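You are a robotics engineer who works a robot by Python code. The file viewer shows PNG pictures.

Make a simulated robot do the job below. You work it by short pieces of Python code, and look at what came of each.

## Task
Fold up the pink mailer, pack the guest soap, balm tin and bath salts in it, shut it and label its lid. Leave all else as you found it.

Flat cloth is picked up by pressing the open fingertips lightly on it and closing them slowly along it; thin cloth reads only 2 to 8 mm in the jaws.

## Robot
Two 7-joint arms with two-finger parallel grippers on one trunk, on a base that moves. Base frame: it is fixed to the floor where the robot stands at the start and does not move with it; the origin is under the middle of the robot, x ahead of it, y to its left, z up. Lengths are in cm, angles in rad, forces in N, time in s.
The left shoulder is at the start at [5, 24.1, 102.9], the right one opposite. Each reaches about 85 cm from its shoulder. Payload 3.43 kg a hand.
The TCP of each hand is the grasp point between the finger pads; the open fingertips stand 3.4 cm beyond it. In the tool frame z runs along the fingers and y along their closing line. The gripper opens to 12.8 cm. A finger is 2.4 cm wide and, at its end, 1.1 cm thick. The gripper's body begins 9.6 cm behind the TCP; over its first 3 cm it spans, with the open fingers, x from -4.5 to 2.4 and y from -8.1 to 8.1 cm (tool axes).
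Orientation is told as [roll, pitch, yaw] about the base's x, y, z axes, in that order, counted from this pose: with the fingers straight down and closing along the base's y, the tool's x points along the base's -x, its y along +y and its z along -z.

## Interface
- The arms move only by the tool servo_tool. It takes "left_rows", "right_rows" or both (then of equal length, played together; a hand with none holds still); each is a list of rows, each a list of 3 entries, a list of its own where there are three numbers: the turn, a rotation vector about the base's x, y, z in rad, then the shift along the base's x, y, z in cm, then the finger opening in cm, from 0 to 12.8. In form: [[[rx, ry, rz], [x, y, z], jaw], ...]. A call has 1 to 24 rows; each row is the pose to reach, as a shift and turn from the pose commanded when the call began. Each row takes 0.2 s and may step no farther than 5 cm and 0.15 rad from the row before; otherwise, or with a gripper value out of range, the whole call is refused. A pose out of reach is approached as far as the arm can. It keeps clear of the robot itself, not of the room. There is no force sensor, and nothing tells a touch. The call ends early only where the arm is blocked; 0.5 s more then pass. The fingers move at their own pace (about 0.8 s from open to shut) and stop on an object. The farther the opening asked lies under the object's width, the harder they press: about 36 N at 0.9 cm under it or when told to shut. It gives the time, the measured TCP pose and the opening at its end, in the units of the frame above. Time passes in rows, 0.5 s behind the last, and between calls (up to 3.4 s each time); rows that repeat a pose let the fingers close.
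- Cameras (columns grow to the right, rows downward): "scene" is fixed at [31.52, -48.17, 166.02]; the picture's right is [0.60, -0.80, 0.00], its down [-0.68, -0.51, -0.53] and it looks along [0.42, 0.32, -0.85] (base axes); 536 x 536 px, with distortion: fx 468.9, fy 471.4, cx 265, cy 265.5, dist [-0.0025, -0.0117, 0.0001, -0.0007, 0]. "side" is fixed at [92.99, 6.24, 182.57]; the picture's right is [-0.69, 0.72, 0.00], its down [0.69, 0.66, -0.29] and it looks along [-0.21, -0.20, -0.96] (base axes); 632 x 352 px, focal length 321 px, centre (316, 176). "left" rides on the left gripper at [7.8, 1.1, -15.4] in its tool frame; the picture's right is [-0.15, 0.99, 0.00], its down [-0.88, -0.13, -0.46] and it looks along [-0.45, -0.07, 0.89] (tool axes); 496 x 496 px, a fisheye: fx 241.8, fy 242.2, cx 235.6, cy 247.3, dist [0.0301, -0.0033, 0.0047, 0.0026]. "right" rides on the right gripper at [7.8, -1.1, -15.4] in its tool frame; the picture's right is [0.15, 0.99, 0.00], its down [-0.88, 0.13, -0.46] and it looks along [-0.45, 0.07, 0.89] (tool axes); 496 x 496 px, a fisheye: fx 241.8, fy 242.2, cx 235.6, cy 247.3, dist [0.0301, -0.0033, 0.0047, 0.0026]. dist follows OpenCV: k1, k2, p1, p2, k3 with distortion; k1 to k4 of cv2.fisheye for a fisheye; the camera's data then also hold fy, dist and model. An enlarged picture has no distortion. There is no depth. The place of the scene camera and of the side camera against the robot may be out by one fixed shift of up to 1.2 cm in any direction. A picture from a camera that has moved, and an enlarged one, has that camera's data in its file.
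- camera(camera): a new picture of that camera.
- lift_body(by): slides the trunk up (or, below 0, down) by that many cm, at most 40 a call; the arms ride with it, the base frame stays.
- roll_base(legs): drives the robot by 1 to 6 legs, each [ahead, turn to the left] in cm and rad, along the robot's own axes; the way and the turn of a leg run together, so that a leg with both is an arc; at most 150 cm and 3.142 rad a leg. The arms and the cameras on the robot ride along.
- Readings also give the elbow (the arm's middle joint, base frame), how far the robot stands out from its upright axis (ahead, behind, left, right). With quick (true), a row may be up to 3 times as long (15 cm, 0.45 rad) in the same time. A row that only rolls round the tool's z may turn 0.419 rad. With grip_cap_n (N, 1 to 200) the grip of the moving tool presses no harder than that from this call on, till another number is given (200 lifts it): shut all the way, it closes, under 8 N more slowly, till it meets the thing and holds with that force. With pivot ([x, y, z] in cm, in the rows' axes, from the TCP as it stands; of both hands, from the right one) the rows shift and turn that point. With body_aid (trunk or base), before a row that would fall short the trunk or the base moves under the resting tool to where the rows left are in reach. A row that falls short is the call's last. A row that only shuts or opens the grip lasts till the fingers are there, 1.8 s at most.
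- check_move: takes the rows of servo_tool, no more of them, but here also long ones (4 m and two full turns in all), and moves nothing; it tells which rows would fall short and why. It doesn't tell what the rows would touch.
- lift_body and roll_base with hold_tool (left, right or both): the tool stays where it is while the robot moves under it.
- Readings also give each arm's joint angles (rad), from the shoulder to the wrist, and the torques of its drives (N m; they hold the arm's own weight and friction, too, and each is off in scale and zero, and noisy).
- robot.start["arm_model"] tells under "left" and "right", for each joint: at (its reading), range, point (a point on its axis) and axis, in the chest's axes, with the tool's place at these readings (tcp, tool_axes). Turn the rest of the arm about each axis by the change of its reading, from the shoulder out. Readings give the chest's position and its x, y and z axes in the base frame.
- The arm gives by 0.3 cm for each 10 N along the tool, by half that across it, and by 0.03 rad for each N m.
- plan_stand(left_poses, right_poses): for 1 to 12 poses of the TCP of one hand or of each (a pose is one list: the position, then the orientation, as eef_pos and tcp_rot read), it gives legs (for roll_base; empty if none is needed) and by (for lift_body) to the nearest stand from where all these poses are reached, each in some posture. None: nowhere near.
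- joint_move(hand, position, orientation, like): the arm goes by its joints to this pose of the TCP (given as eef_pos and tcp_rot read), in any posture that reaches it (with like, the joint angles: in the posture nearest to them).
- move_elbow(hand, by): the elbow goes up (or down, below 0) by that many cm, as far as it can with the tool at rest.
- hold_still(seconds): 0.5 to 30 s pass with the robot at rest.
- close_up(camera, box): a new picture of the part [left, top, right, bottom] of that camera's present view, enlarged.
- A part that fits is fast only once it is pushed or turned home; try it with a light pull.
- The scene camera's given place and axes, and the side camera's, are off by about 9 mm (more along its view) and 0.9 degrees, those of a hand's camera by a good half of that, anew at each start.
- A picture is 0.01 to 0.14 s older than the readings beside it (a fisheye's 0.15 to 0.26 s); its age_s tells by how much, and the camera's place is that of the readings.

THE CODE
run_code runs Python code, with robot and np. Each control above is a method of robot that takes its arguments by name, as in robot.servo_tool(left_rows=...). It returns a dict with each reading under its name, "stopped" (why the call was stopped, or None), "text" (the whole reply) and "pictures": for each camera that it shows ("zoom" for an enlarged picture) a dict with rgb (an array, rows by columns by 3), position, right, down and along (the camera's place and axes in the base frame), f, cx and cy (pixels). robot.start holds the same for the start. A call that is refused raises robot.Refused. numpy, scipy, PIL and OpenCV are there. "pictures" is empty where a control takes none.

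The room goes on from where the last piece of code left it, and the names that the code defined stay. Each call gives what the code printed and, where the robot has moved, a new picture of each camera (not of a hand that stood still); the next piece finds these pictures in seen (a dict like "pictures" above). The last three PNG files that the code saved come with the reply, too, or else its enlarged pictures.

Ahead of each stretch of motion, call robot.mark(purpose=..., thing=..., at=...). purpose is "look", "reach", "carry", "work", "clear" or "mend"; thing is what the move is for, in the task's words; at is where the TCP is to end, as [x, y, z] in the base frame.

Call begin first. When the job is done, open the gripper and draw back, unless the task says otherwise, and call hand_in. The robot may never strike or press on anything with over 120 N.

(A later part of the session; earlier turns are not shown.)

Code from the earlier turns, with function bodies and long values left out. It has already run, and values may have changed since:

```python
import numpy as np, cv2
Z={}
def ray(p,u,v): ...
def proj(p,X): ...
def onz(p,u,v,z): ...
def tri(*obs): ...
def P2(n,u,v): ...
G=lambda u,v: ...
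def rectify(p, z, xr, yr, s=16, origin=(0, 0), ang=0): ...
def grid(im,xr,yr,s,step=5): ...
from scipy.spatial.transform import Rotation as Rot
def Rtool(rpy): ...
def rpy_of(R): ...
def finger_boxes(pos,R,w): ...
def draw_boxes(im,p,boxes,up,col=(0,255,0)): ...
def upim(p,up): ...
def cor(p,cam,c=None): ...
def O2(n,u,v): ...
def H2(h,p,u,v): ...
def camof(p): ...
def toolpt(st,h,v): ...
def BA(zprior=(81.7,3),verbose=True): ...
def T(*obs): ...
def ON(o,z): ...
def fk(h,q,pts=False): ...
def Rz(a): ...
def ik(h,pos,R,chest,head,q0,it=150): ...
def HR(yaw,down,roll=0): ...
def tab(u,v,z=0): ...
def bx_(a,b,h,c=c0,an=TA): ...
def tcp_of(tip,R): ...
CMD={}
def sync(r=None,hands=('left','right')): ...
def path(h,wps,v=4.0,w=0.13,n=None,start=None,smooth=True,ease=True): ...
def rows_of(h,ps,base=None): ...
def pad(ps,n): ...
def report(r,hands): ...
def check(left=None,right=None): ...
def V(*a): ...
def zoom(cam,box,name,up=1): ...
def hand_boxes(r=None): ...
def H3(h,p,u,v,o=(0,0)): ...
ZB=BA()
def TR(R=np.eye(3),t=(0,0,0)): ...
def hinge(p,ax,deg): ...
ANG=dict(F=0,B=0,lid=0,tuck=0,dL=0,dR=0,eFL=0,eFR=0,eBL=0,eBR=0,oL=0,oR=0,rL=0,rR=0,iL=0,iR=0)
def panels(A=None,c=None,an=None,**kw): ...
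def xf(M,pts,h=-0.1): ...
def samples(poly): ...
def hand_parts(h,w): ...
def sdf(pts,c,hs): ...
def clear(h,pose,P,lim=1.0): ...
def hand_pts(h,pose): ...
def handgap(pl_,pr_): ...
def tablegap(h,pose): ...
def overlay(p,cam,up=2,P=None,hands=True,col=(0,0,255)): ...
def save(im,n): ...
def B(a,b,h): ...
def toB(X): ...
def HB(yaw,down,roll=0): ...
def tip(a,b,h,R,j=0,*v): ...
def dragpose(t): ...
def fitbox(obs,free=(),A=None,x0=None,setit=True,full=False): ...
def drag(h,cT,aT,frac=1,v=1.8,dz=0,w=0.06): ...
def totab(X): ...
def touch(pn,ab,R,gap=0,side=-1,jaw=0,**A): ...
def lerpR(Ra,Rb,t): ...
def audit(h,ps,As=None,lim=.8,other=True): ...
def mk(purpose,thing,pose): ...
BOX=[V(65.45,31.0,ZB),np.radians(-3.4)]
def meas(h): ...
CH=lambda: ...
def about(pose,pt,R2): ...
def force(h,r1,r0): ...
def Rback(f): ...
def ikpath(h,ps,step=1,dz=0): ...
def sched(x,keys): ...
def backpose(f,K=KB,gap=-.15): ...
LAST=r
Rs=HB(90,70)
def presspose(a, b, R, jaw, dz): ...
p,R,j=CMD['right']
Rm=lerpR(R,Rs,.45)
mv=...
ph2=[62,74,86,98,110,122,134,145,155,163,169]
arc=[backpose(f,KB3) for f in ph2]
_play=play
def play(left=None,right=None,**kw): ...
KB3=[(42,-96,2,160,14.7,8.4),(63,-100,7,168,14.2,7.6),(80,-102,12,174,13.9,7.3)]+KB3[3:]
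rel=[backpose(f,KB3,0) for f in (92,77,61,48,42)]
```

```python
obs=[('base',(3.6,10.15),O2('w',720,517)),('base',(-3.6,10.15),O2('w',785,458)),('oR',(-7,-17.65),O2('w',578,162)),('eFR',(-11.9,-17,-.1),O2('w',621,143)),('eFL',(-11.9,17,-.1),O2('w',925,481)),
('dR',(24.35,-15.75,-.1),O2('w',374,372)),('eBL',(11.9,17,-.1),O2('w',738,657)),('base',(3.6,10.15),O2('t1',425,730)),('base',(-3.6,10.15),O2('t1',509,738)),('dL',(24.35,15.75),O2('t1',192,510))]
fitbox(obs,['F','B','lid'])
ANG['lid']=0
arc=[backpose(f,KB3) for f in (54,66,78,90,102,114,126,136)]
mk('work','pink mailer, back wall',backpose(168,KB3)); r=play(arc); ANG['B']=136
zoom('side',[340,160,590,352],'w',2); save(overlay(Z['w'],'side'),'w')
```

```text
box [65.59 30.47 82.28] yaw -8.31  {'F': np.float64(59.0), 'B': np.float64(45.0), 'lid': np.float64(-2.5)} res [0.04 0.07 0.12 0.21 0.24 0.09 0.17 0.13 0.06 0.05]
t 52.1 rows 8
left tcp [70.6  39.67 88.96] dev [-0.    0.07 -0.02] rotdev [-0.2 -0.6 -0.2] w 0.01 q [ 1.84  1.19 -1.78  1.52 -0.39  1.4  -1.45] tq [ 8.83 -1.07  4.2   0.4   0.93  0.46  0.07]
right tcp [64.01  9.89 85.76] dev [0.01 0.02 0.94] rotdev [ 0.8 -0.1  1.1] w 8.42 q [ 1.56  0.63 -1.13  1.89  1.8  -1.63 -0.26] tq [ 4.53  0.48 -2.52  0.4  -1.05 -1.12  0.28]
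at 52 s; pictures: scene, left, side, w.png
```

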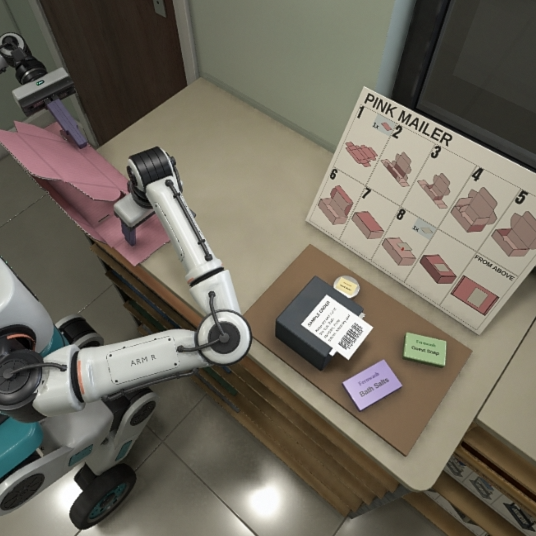

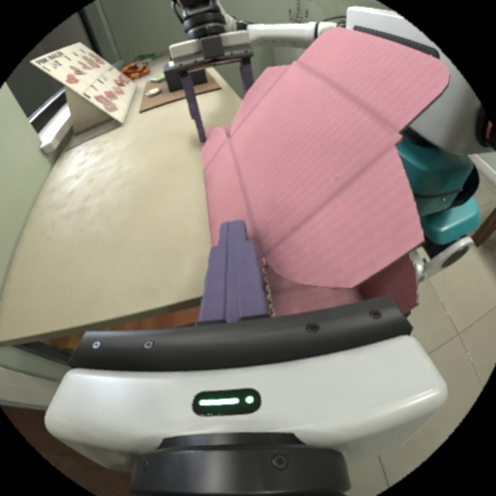

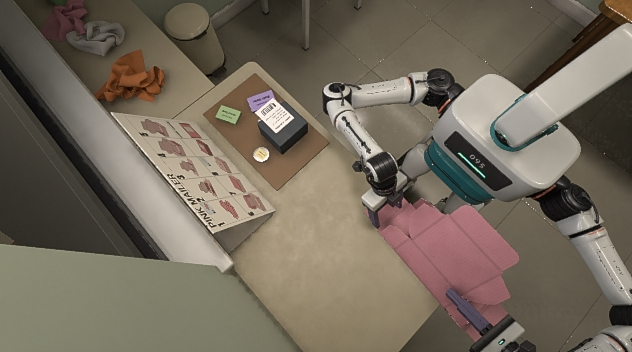

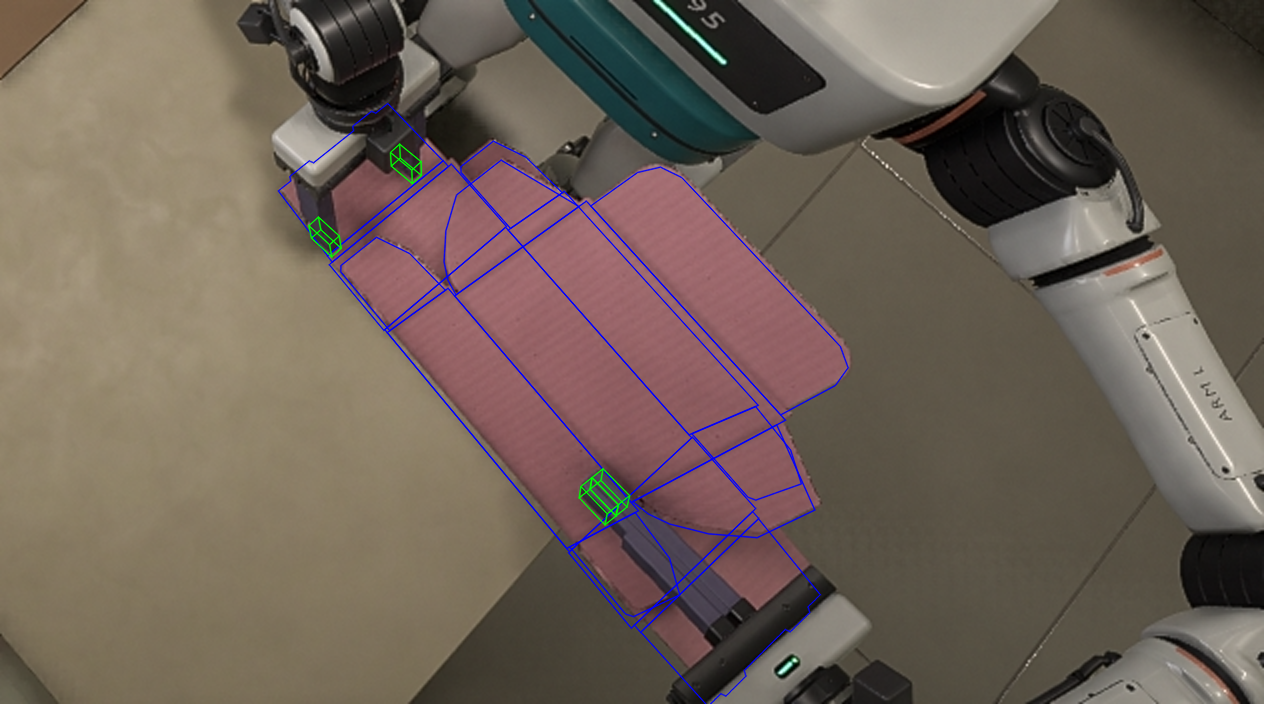

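```python
piv=B(.6,-21,0); da=np.radians(1.1); BOX=[piv+Rz(da)@(BOX[0]-piv),BOX[1]+da]
UN=dict(LAST)
arc=[backpose(f,KB3) for f in (146,155,163,169)]
r=play(arc); ANG['B']=169; ANG['lid']=-14
zoom('side',[340,160,590,352],'w',2); save(overlay(Z['w'],'side'),'w')
zoom('scene',[0,100,160,260],'t2',2); save(overlay(Z['t2'],'scene'),'t2')
print(force('left',LAST,UN))
```

```text
t 53.5 rows 4
left tcp [68.75 39.89 88.04] dev [0.61 0.28 1.99] rotdev [-2.4 -1.9  1.2] w 0.01 q [ 1.87  1.34 -1.78  1.74 -0.5   1.23 -1.33] tq [-5.56 -3.94 -7.93  5.83 -4.48  4.54  0.07]
right tcp [63.83  9.82 85.85] dev [-0.17 -0.05  1.03] rotdev [ 0.8 -0.2  0.9] w 8.43 q [ 1.56  0.63 -1.13  1.89  1.8  -1.63 -0.25] tq [ 4.69  0.3  -2.2   0.64 -0.87 -0.99  0.27]
[ -8.68  -5.35 -31.93]
at 55 s; pictures: scene, left, side, w.png, t2.png
```

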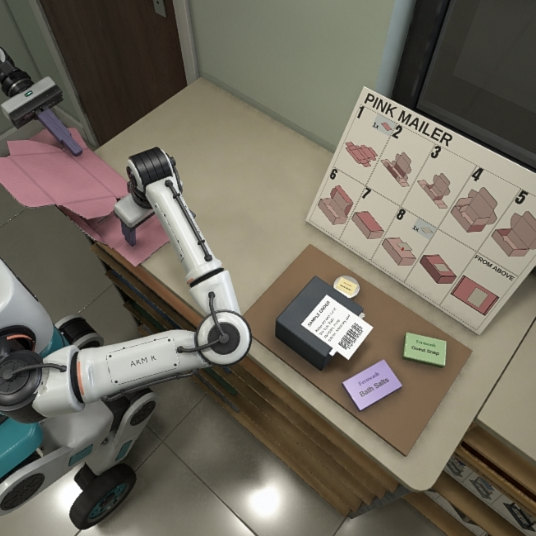

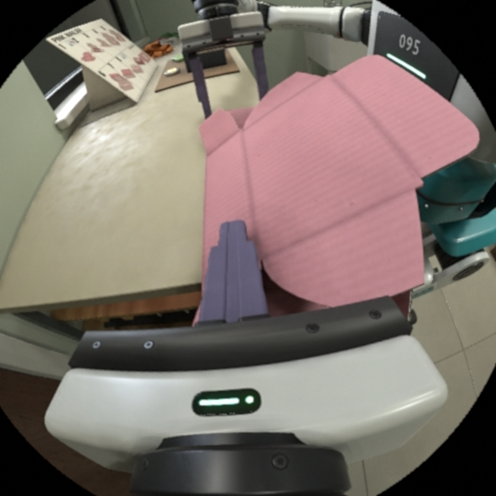

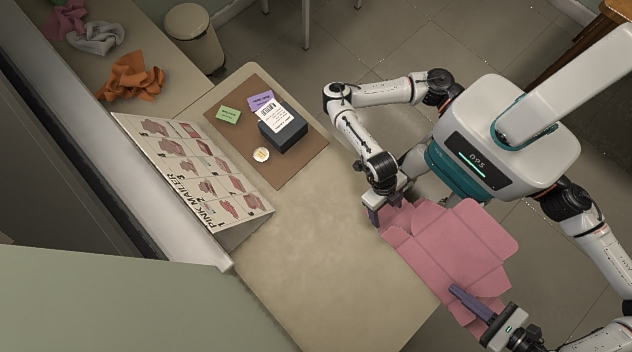

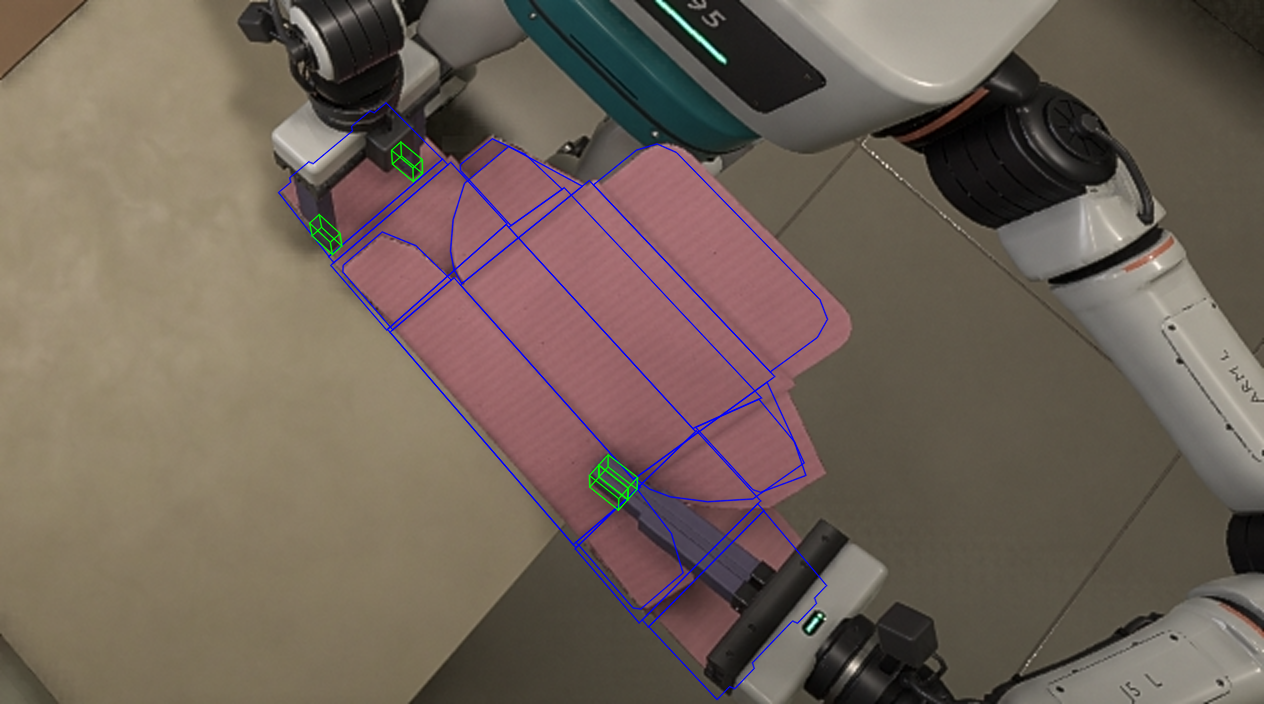

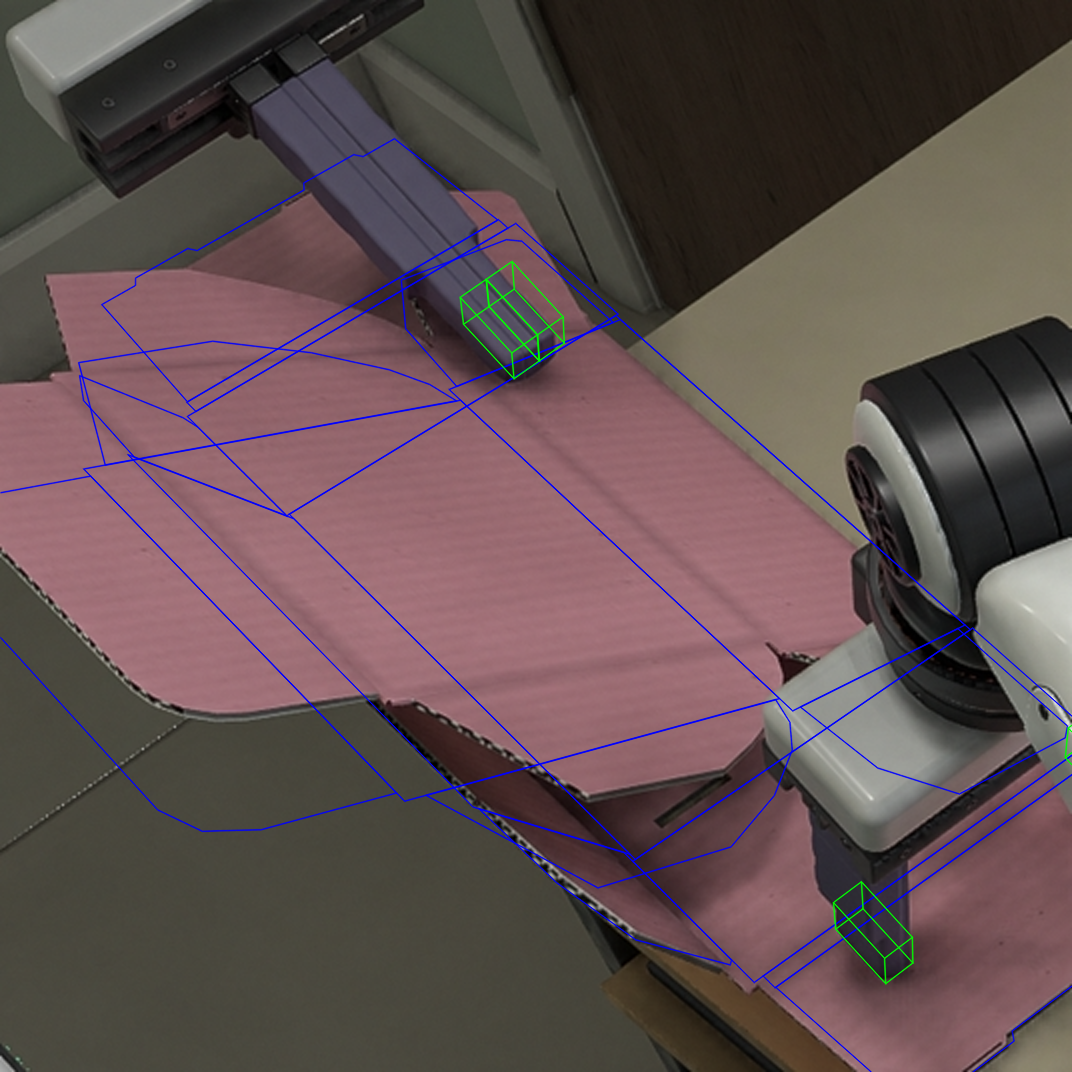

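```python
ANG['B']=148; ANG['lid']=0
fitbox([('lid',(27.15,-9.75,-.2),O2('t2',378,697)),('dR',(24.35,-15.75,-.2),O2('t2',589,796)),('dL',(24.35,15.75,-.2),O2('t2',47,276)),('dL',(24.35,15.75,-.2),O2('w',825,473)),('lid',(27.15,9.75,-.2),O2('w',795,385)),
 ('B',(13.85,-10.5,-.2),O2('t2',782,660)),('oR',(-7,-17.65),O2('t2',753,990)),('eBR',(11.9,-17,-.2),O2('w',381,232)),('eFR',(-11.9,-17,-.1),O2('w',497,137)),('base',(-5,-10.15),O2('t2',659,822))],['B','lid','F'])
rel=[backpose(f,KB3,-.1) for f in (152,138,122,106,90,76,64,56)]
mk('clear','pink mailer, back wall',rel[-1]); r=play(rel); ANG['B']=70; ANG['lid']=0
zoom('scene',[0,40,230,270],'t2',2); save(overlay(Z['t2'],'scene'),'t2')
zoom('left',[100,0,400,320],'t1',2); save(overlay(Z['t1'],'left'),'t1')
```

```text
box [64.65 30.73 82.28] yaw -6.54  {'B': np.float64(149.9), 'lid': np.float64(-2.5), 'F': np.float64(58.3)} res [0.38 0.05 0.11 0.1  0.13 0.08 0.35 0.36 0.15 0.09]
t 56.8 rows 8
left tcp [78.47 40.55 87.57] dev [-0.12  0.13 -0.27] rotdev [-0.  -0.2 -0.3] w 0.01 q [ 1.55  0.85 -1.76  0.84  0.    1.74 -1.5 ] tq [12.7   1.78  3.41 -1.05  0.92 -0.07 -0.04]
right tcp [63.82  9.85 85.85] dev [-0.18 -0.02  1.03] rotdev [ 0.6 -0.1  0.9] w 8.43 q [ 1.56  0.62 -1.13  1.89  1.8  -1.64 -0.25] tq [ 4.11  0.14 -1.53  0.3  -1.08 -0.68  0.23]
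at 57 s; pictures: scene, left, side, t2.png, t1.png
```

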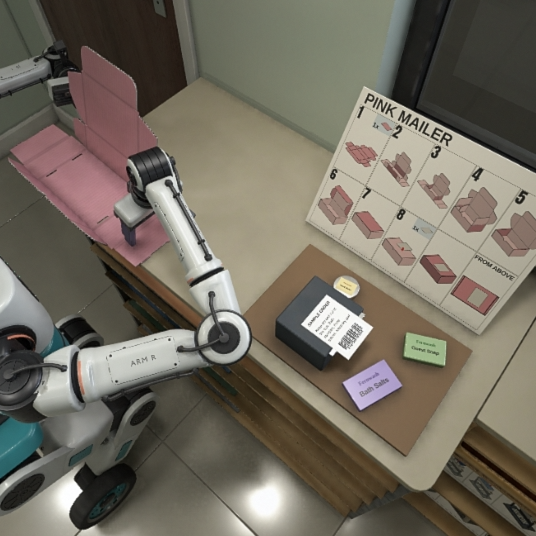

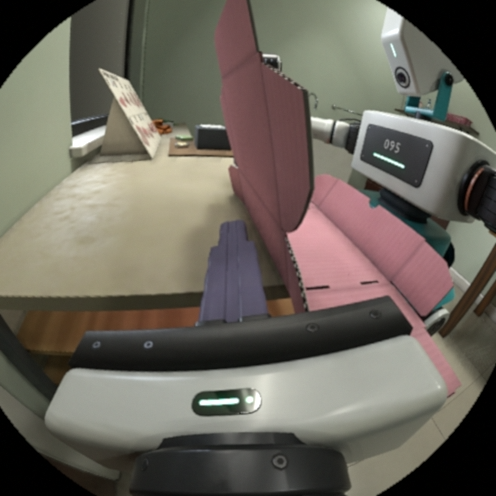

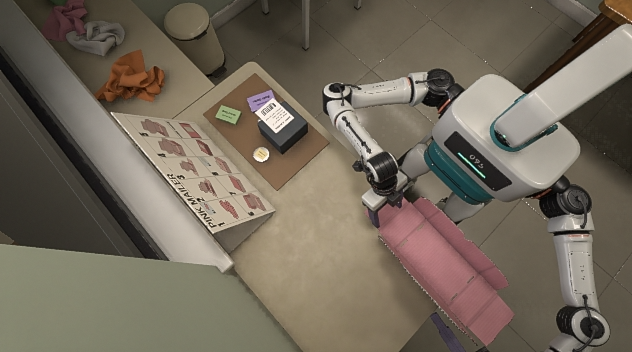

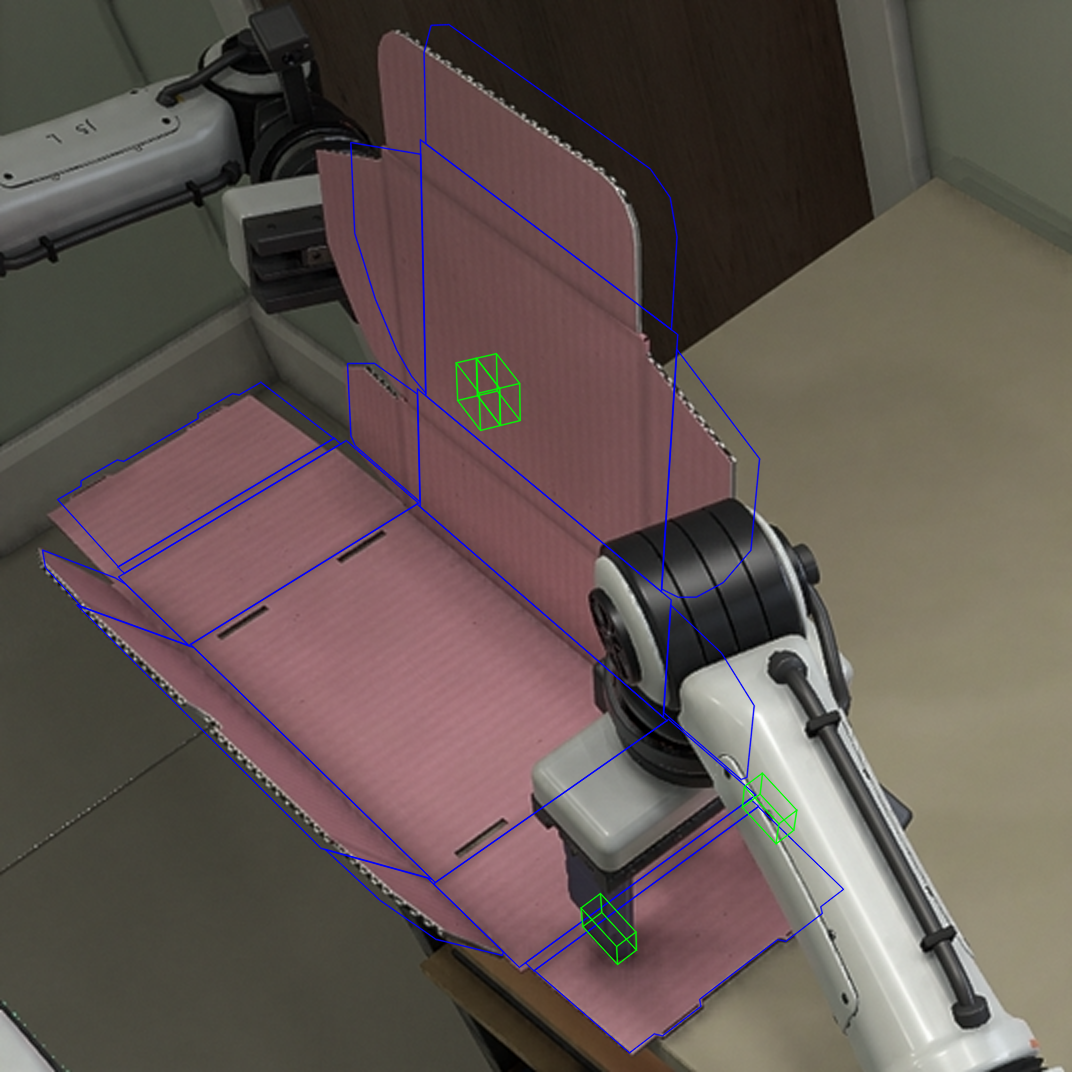

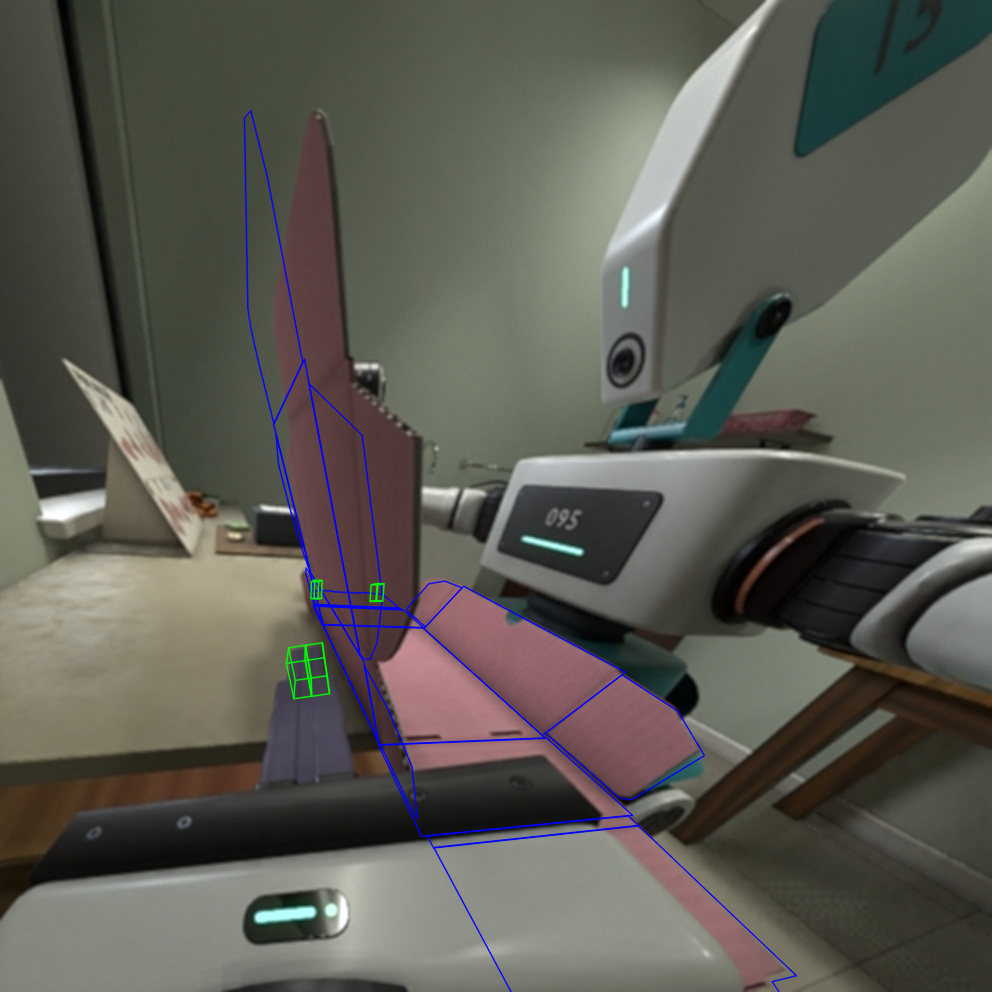

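```python
fitbox([('lid',(27.15,-9.75,0),O2('t2',646,336)),('dR',(24.35,-15.75,0),O2('t2',732,459)),('dL',(24.35,15.75,0),O2('t2',316,151)),('dL',(24.35,15.75,-.1),O2('t1',418,436)),('lid',(27.15,9.75,-.1),O2('t1',352,381)),
 ('eBL',(11.9,17,0),O2('t2',348,366)),('B',(13.85,10.5,0),O2('t2',405,396)),('oR',(-7,-17.65),O2('t2',523,971)),('iR',(-6.3,-25.05),O2('t2',632,1052)),('eFL',(-11.9,17,-.1),O2('t2',42,551)),('eFL',(-11.9,17,-.1),O2('t1',701,750)),('eFR',(-11.9,-17,-.1),O2('t2',440,935)),
 ('base',(-3.6,-10.15),O2('t2',481,838)),('base',(-3.6,10.15),O2('t2',243,623)),('base',(3.6,10.15),O2('t2',362,547)),('base',(-3.6,10.15),O2('t1',506,733)),('base',(3.6,10.15),O2('t1',421,737)),('iL',(-6.3,25.05),O2('t2',49,516))],['B','lid','F','dL','oL'])
print(totab(BOX[0]))
```

```text
box [64.31 30.69 82.28] yaw -5.61  {'B': np.float64(67.2), 'lid': np.float64(9.7), 'F': np.float64(63.6), 'dL': np.float64(0.9), 'oL': np.float64(-2.5)} res [0.29 0.31 0.08 0.12 0.75 0.46 0.41 0.18 0.03 0.16 0.16 0.14 0.09 0.15
 0.06 0.2  0.31 0.11]
[ 6.14 -8.51 82.28]
at 57 s; pictures: none, as the robot has not moved
```

```python
zoom('scene',[0,85,115,200],'t2',2); save(overlay(Z['t2'],'scene'),'o1')
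zoom('side',[370,195,530,352],'w',2)
```

```text
at 57 s; pictures: t2.png, o1.png, w.png
```

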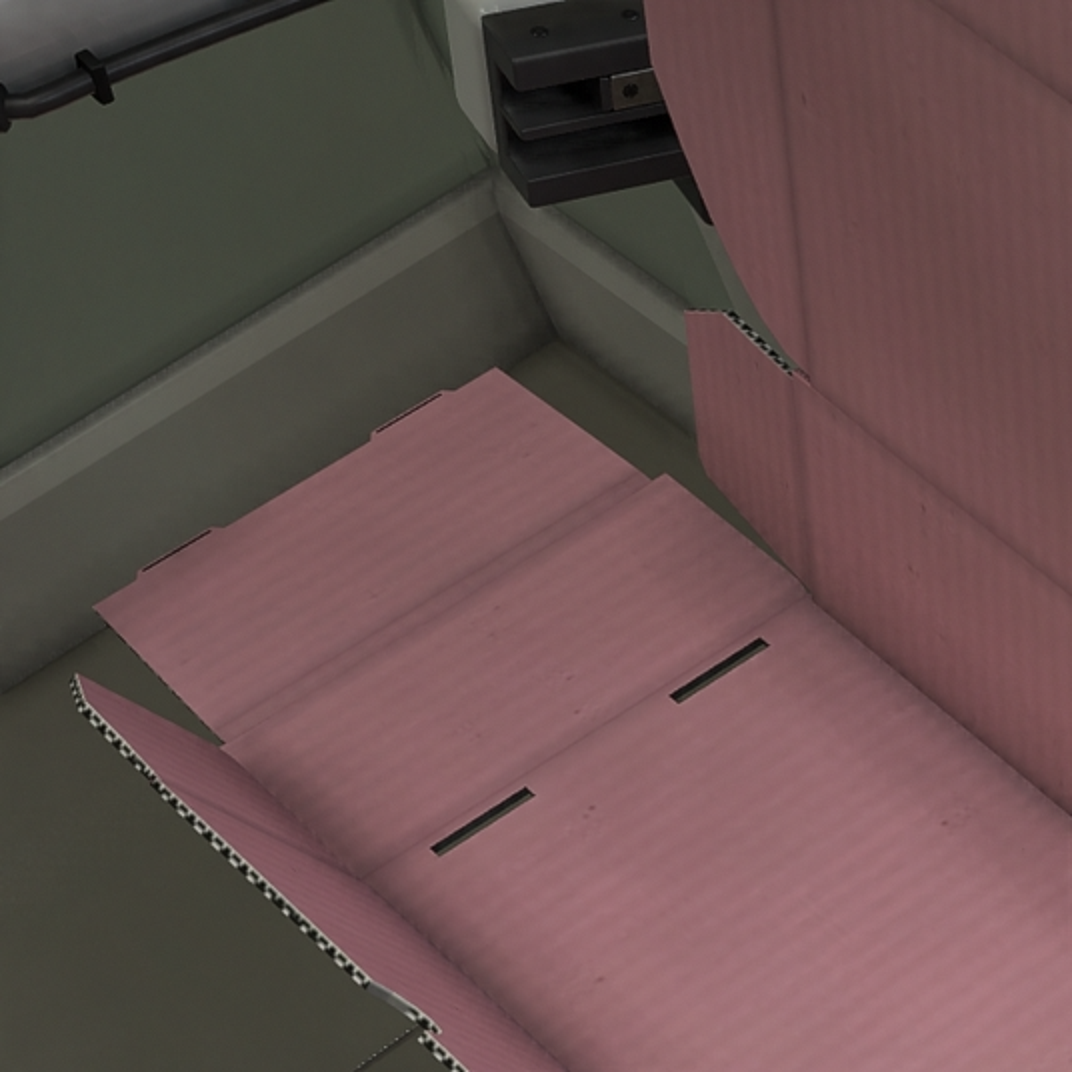

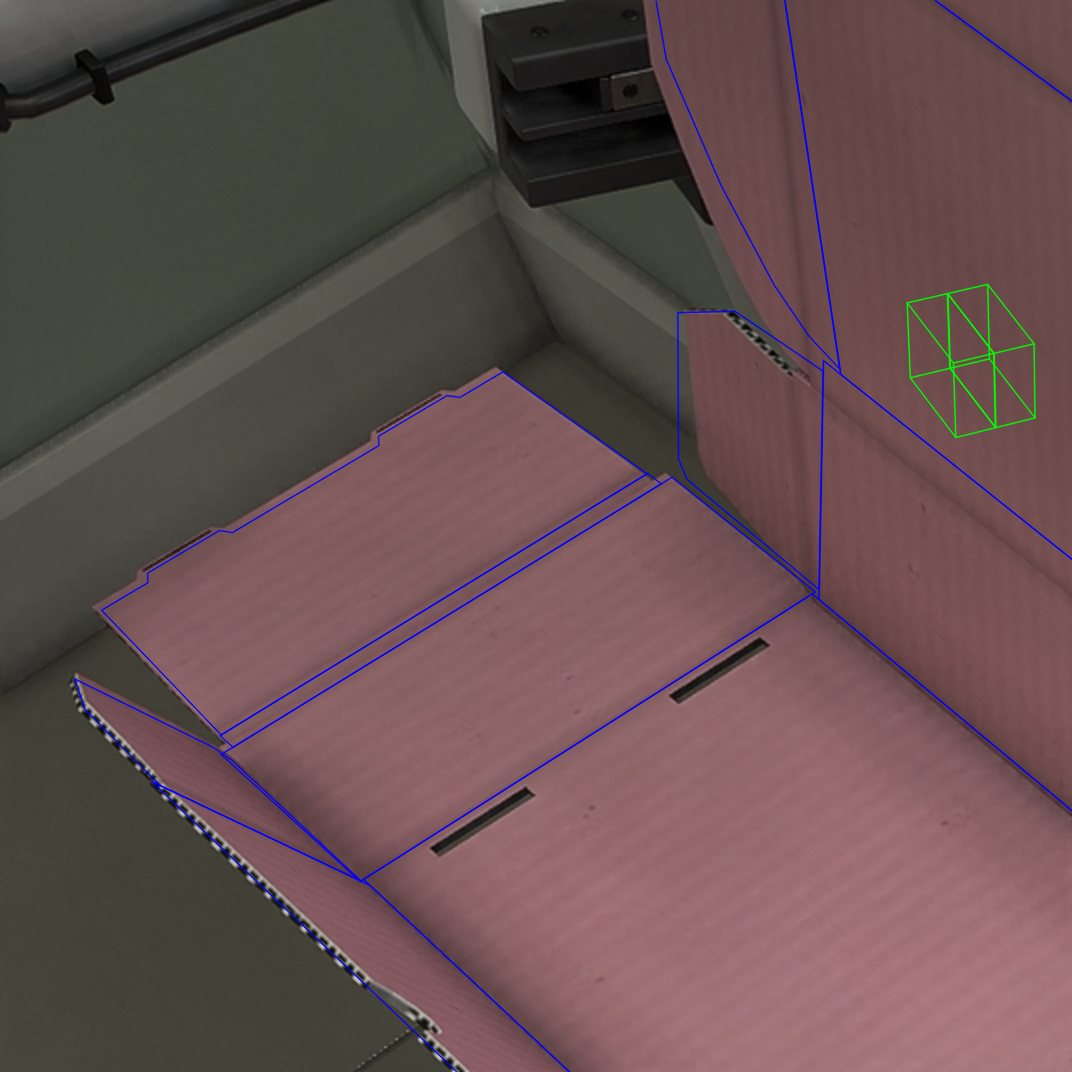

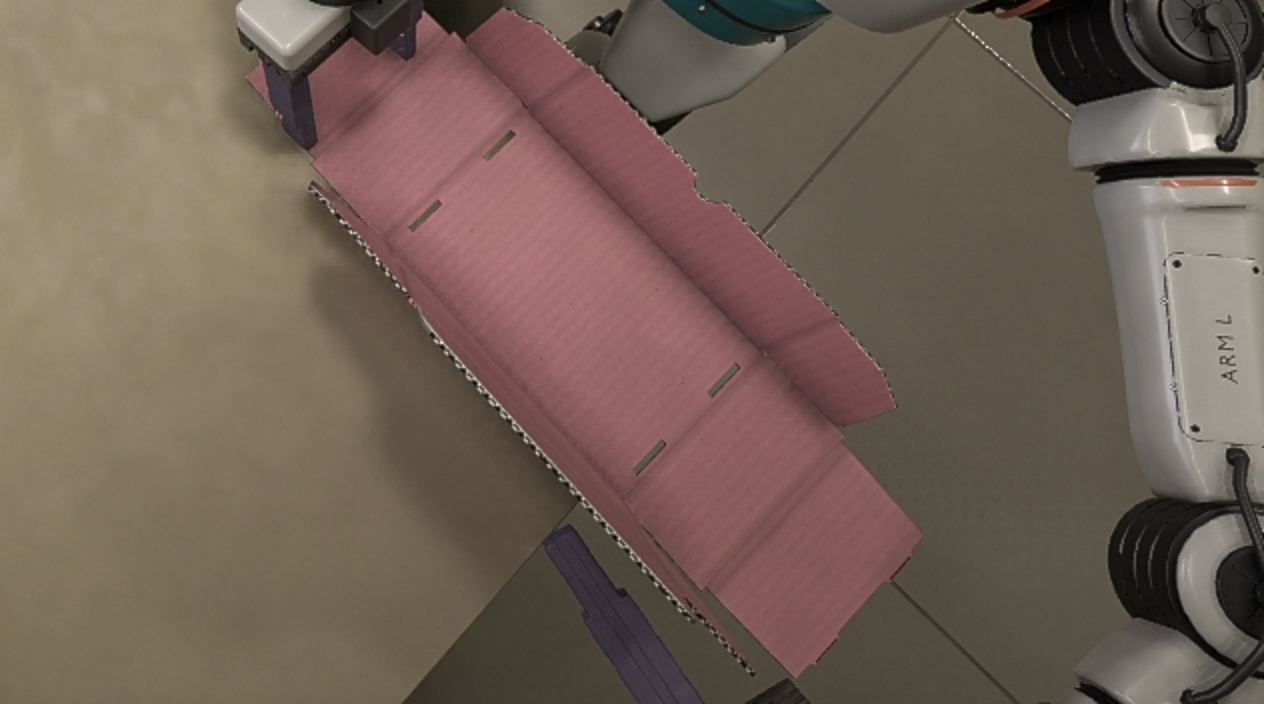

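```python
_=fitbox([('lid',(27.15,-9.75,-.1),O2('w',411,301)),('dR',(24.35,-15.75,-.1),O2('w',312,186)),('dL',(24.35,15.75,-.1),O2('w',752,673)),('dL',(24.35,15.75,-.1),O2('t1',418,436)),('lid',(27.15,9.75,-.1),O2('t1',352,381)),
 ('eBL',(11.9,17,0),O2('t2',686,311)),('eBL',(7.6,17,0),O2('t2',703,462)),('B',(13.85,10.5,0),O2('t2',794,373)),('oR',(-7,-17.65),O2('w',456,33)),('eFL',(-11.9,17,-.1),O2('t2',76,678)),('eFL',(-11.9,17,-.1),O2('w',896,406)),('eFR',(-11.9,-17,-.1),O2('w',508,10)),
 ('F',(-13.8,1,-.1),O2('t2',366,982)),('F',(-13.8,1,-.1),O2('w',724,205)),('base',(-3.6,-10.15),O2('w',499,145)),('base',(3.6,-10.15),O2('w',425,215)),('base',(-3.6,10.15),O2('w',724,380)),('base',(3.6,10.15),O2('w',650,457)),
 ('base',(-3.6,10.15),O2('t2',483,822)),('base',(3.6,10.15),O2('t2',719,670)),('base',(-3.6,10.15),O2('t1',506,733)),('base',(3.6,10.15),O2('t1',421,737)),('iL',(-6.3,25.05),O2('t2',93,607)),('iL',(6.3,25.05),O2('t2',497,367))],['B','lid','F','dL','oL','eBL','eFL'])
```

```text
box [64.12 30.54 82.28] yaw -6.02  {'B': np.float64(73.3), 'lid': np.float64(-0.4), 'F': np.float64(66.3), 'dL': np.float64(0.6), 'oL': np.float64(-1.6), 'eBL': np.float64(-6.9), 'eFL': np.float64(-2.1)} res [0.39 1.4  0.04 0.16 0.77 0.11 0.11 0.04 0.15 0.1  0.15 0.36 0.16 0.2
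 0.12 0.18 0.09 0.13 0.09 0.14 0.29 0.4  0.17 0.15]
at 57 s; pictures: none, as the robot has not moved
```

```python
def hand_parts(h,w):
    P={}; cy=1.1 if h=='left' else -1.1
    for s,n in ((1,'+'),(-1,'-')):
        P['tip'+n]=((0,s*(w/2+.55),1.3),(1.12,.55,2.1)); P['fing'+n]=((0,s*(w/2+.82),-4.6),(1.22,.82,3.8)); P['mount'+n]=((0,s*(w/2+.85),-9.0),(1.5,.85,.7))
    P['body']=((0,0,-12.2),(2.5,6.6,2.7)); P['plug']=((-3.6,0,-13.3),(1.2,1.6,2.0)); P['wrist']=((0,0,-21.5),(4.0,4.0,6.5)); P['cam']=((7.0,cy,-16.8),(3.0,1.7,2.3))
    return P
ANG.update(lid=0,dL=0,oL=-1.5,eFL=0)
def earpose(wall,s,e,w,dl=12,r=3.5,sc=4.3,gap=0,yaw=0,wa=None,bn=None):
    M=panels(**({wall:wa} if wa else {}))[wall][0]; sg=1 if wall=='B' else -1
    er=sg*M[:3,0]; eb=s*M[:3,1]; n=M[:3,2]; O=xf(M,[(sg*6.9,s*10.5)])[0]+r*er
    d=np.radians(dl); z=-np.cos(d)*eb-np.sin(d)*er; x=-np.sin(d)*eb+np.cos(d)*er; R=np.stack([x,np.cross(z,x),z],1)
    R=Rot.from_rotvec(np.array([0,0,1.])*np.radians(yaw)).as_matrix()@R
    a=np.radians(e); u=np.cos(a)*eb+np.sin(a)*n; m=np.sin(a)*eb-np.cos(a)*n
    c=O+sc*u+m*(0.1+gap+.5*abs(np.cos(a))+1.0*np.sin(d)*abs(np.sin(a))*.8)
    if bn is not None: c=O+bn[0]*eb+bn[1]*n
    y=R[:,1]*np.sign(R[:,1]@n)
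    return (tcp_of(c-y*(w/2+.55),R),R,w)
ES=[0,18,38,58,78,98,116,132,143,151]; WS=[5,5,5,5,5,5,4.6,3.6,2.7,2.05]
def earfold(wall,s,**k): return [earpose(wall,s,e,w,**k) for e,w in zip(ES,WS)]
def earrel(wall,s,**k): return [earpose(wall,s,e,w,**k) for e,w in ((138,3.4),(118,4.6),(95,5),(74,5),(60,5))]
fb=earfold('B',1,yaw=3)
ap=path('left',[earpose('B',1,-8,3,gap=1.0,yaw=3)],v=2.5)
audit('left',ap+fb,[{}]*len(ap)+[dict(eBL=e) for e in ES],lim=.6,other=False); ikpath('left',ap+fb,2)
ff=earfold('F',1)
audit('left',ff,[dict(eFL=e) for e in ES],lim=.6,other=False); ikpath('left',ff,2)
```

```text
0 [12.6  9.6  4.4] []  
1 [12.4 11.3  3.6] []  
2 [12.2 13.   2.8] [(0.56, 'fing+', 'eBL')]  
3 [12.  14.6  2. ] []  
4 [11.4 15.   2.2] [(-0.16, 'tip+', 'eBL')]  
5 [10.1 14.9  2.6] [(-0.02, 'tip+', 'eBL')]  
6 [ 8.7 14.4  3. ] [(0.0, 'tip+', 'eBL')]  
7 [ 7.6 13.4  3.3] [(0.05, 'tip+', 'eBL')]  
8 [ 6.9 11.9  3.6] [(-0.03, 'tip+', 'eBL')]  
9 [ 6.7 10.4  3.6] [(0.04, 'tip+', 'eBL')]  
10 [6.7 9.2 3.6] [(0.04, 'tip+', 'eBL')]  
11 [6.7 8.2 3.6] [(-0.01, 'tip+', 'eBL'), (0.36, 'tip-', 'B'), (0.36, 'tip-', 'eBL')]  
12 [6.8 7.5 3.6] [(-0.07, 'tip-', 'B'), (-0.07, 'tip-', 'eBL'), (0.0, 'tip+', 'eBL')]  
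13 [6.9 7.1 3.6] [(-0.3, 'tip-', 'B'), (-0.3, 'tip-', 'eBL'), (0.03, 'tip+', 'eBL'), (0.46, 'fing-', 'B')]  
left ik err,margin [(0.0, 0.29), (0.0, 0.32), (0.0, 0.33), (0.0, 0.4), (0.0, 0.51), (0.0, 0.59), (0.0, 0.64)] last q [ 1.23  1.23 -1.24  1.47 -0.32  1.37 -1.23] elbow [46. 71. 92.]
0 [-11.6  14.8   1.6] [(-0.05, 'tip-', 'eFL')]  
1 [-10.4  14.8   2.2] [(-0.02, 'tip-', 'eFL')]  
2 [-9.1 14.3  2.8] [(-0.02, 'tip-', 'eFL')]  
3 [-8.  13.2  3.2] [(0.04, 'tip-', 'eFL')]  
4 [-7.3 11.8  3.5] [(-0.04, 'tip-', 'eFL')]  
5 [-7.2 10.2  3.6] [(-0.02, 'tip-', 'eFL')]  
6 [-7.2  9.   3.6] [(-0.02, 'tip-', 'eFL')]  
7 [-7.2  8.   3.6] [(-0.03, 'tip-', 'eFL'), (0.48, 'tip+', 'F'), (0.48, 'tip+', 'eFL')]  
8 [-7.2  7.4  3.6] [(0.01, 'tip-', 'eFL'), (0.08, 'tip+', 'F'), (0.08, 'tip+', 'eFL')]  
9 [-7.3  7.   3.5] [(-0.13, 'tip+', 'F'), (-0.13, 'tip+', 'eFL'), (0.04, 'tip-', 'eFL'), (0.31, 'fing+', 'F')]  
left ik err,margin [(0.0, 0.57), (0.0, 0.6), (0.0, 0.57), (0.0, 0.49), (0.0, 0.45)] last q [ 1.29  1.76 -1.47  2.07 -0.17  1.17 -2.1 ] elbow [30. 75. 96.]
at 57 s; pictures: none, as the robot has not moved
```

```python
ap=path('left',[earpose('B',1,-8,5,gap=1.0,yaw=3)],v=2.8)
mk('work','pink mailer, left back ear',fb[-1]); r=play(ap+fb+[fb[-1]]); ANG['eBL']=150
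zoom('left',[150,130,350,330],'t1',2); save(overlay(Z['t1'],'left'),'t1')
```

```text
t 59.7 rows 14
left tcp [72.09 40.08 86.38] dev [-0.01 -0.13 -0.14] rotdev [ 0.  -0.4  0.2] w 2.04 q [ 1.69  1.23 -1.85  1.48 -0.11  1.32 -1.4 ] tq [ 8.1  -1.47  4.69 -0.16  1.12  0.3   0.01]
right tcp [63.82  9.84 85.85] dev [-0.18 -0.03  1.03] rotdev [ 0.5 -0.1  0.9] w 8.42 q [ 1.57  0.62 -1.13  1.89  1.8  -1.64 -0.25] tq [ 4.38  0.45 -1.78  0.44 -1.13 -0.65  0.28]
at 60 s; pictures: scene, left, side, t1.png
```

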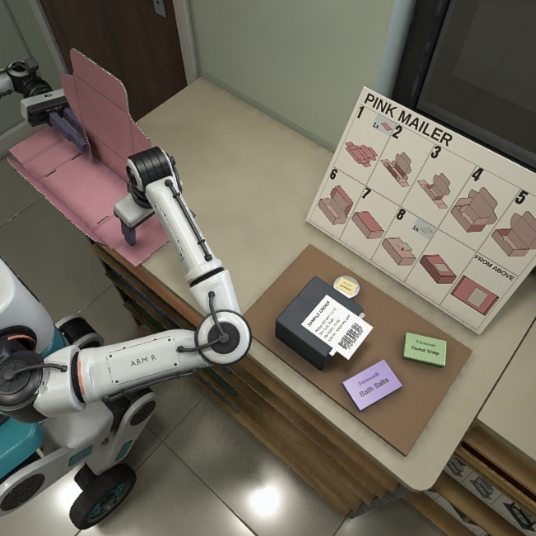

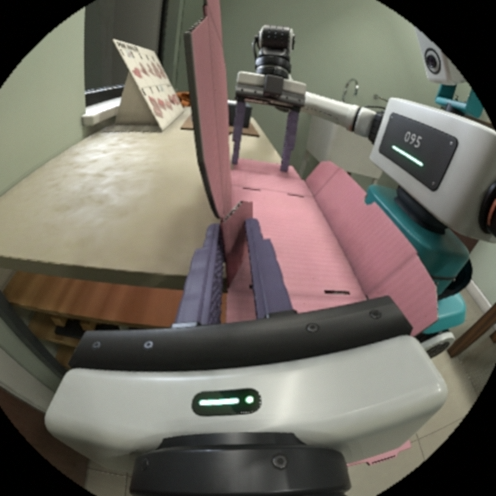

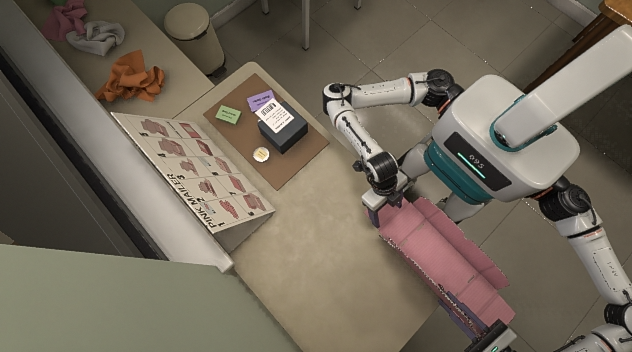

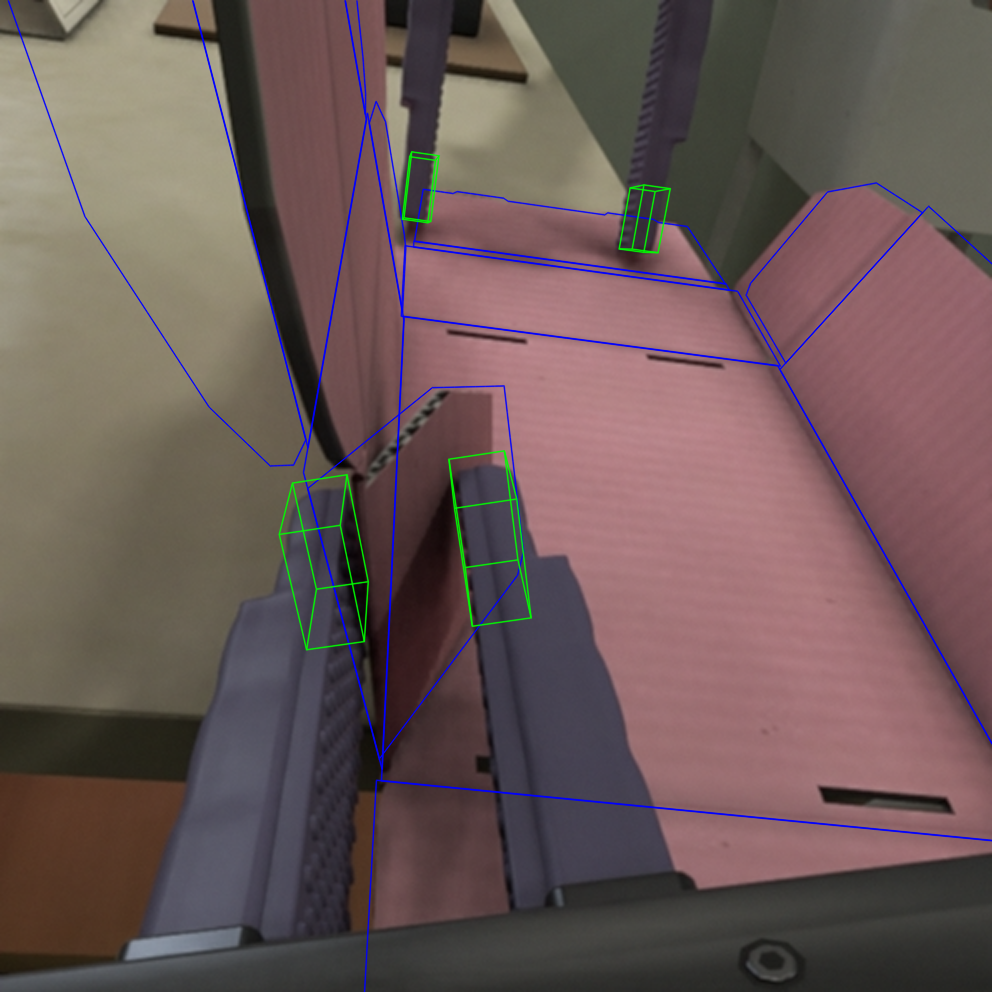

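```python
zoom('scene',[30,90,130,190],'t2',2)
c,a,A=fitbox([('eBL',(13.55,10.5,-.1),O2('t1',368,482)),('eBL',(13.25,14.4,-.1),O2('t1',445,395)),('eBL',(11.9,17,-.2),O2('t1',492,394)),('base',(-3.6,10.15),O2('t1',885,800)),('base',(-3.6,-10.15),O2('t1',685,361)),('base',(3.6,-10.15),O2('t1',487,336)),('eFR',(-11.9,-17,0),O2('t1',817,192))],['B','eBL','F'],setit=False)
save(overlay(Z['t2'],'scene',P=panels(A,c,a)),'t2')
```

```text
box [64.31 30.56 82.28] yaw -5.26  {'B': np.float64(82.0), 'eBL': np.float64(159.6), 'F': np.float64(64.0)} res [0.11 0.05 0.05 0.04 0.1  0.09 0.06]
at 60 s; pictures: t2.png
```

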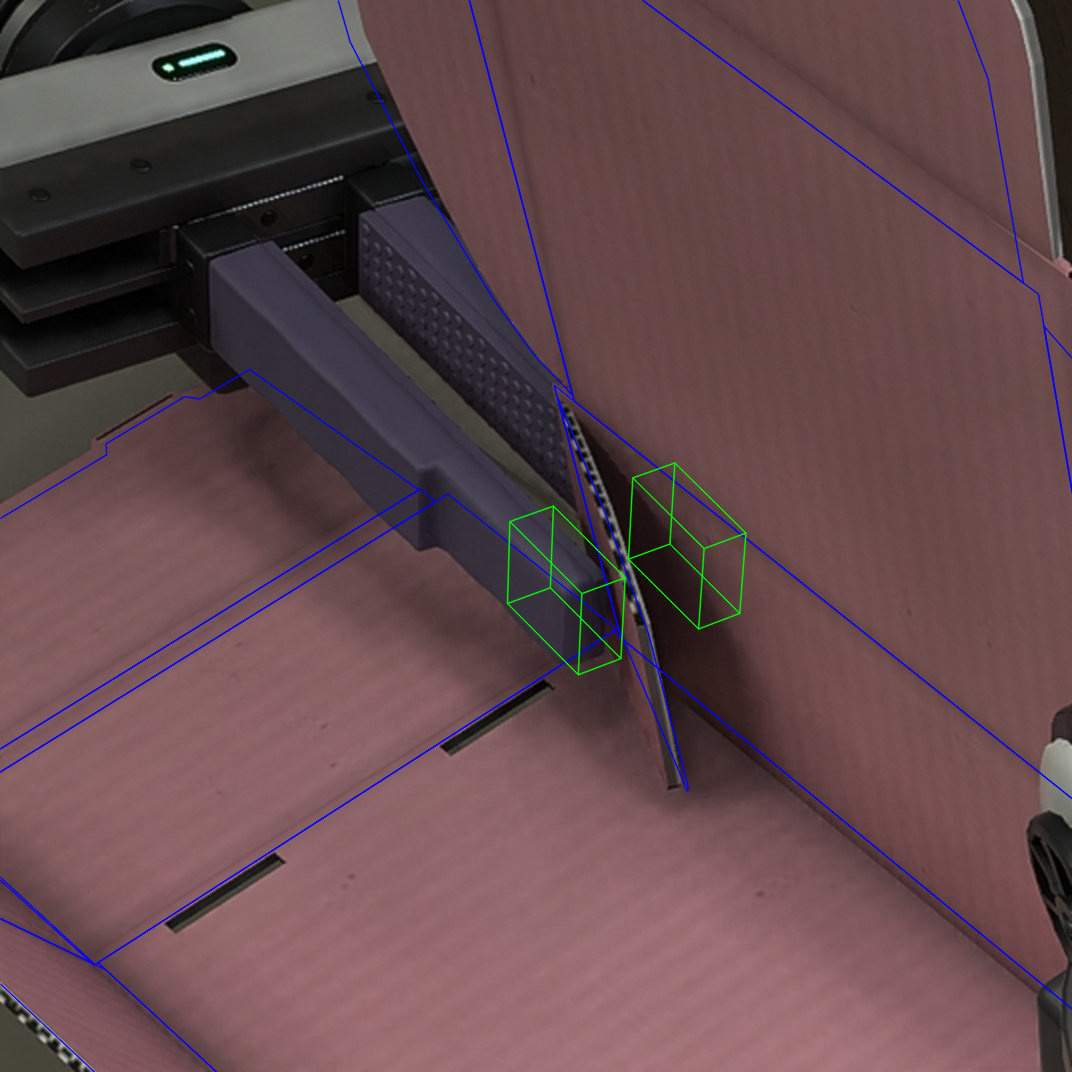

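```python
BOX=[V(64.25,30.55,ZB),np.radians(-5.6)]; ANG['F']=64.5
p,R,w=CMD['left']; nB=panels()['B'][0][:3,2]
r=play([(p-nB*.35,R,1.35)]*2)
zoom('left',[150,130,350,330],'t1',1)
rel=earrel('B',1,yaw=3)
mk('clear','pink mailer, left back ear',rel[-1]); r=play(rel+[earpose('B',1,60,5,yaw=3,bn=(5.5,3.6))])
ANG['eBL']=82
zoom('scene',[10,80,140,210],'t2',2); save(overlay(Z['t2'],'scene'),'t2')
```

```text
t 60.4 rows 2
left tcp [72.41 40.22 86.32] dev [-0.02  0.05 -0.09] rotdev [-0.4 -0.1 -0.2] w 1.31 q [ 1.68  1.21 -1.84  1.46 -0.1   1.33 -1.4 ] tq [ 8.9   0.17  4.53 -0.04  1.01  0.1   0.05]
right tcp [63.82  9.84 85.85] dev [-0.18 -0.03  1.03] rotdev [ 0.6 -0.1  0.9] w 8.42 q [ 1.57  0.62 -1.13  1.89  1.8  -1.64 -0.25] tq [ 4.01  0.52 -2.02  0.18 -1.11 -0.75  0.24]
t 62.1 rows 6
left tcp [73.4  49.26 86.4 ] dev [-0.12  0.04  0.03] rotdev [-0.1 -0.1 -0.1] w 4.99 q [ 1.66  1.22 -1.84  1.16 -0.1   1.62 -1.45] tq [ 8.41 -0.69  4.4  -1.21  0.96  0.08  0.01]
right tcp [63.83  9.87 85.85] dev [-0.17  0.    1.03] rotdev [ 0.7 -0.1  1. ] w 8.43 q [ 1.56  0.62 -1.13  1.89  1.8  -1.63 -0.25] tq [ 4.18  0.17 -2.15  0.31 -1.1  -0.88  0.26]
at 62 s; pictures: scene, left, side, t1.png, t2.png
```

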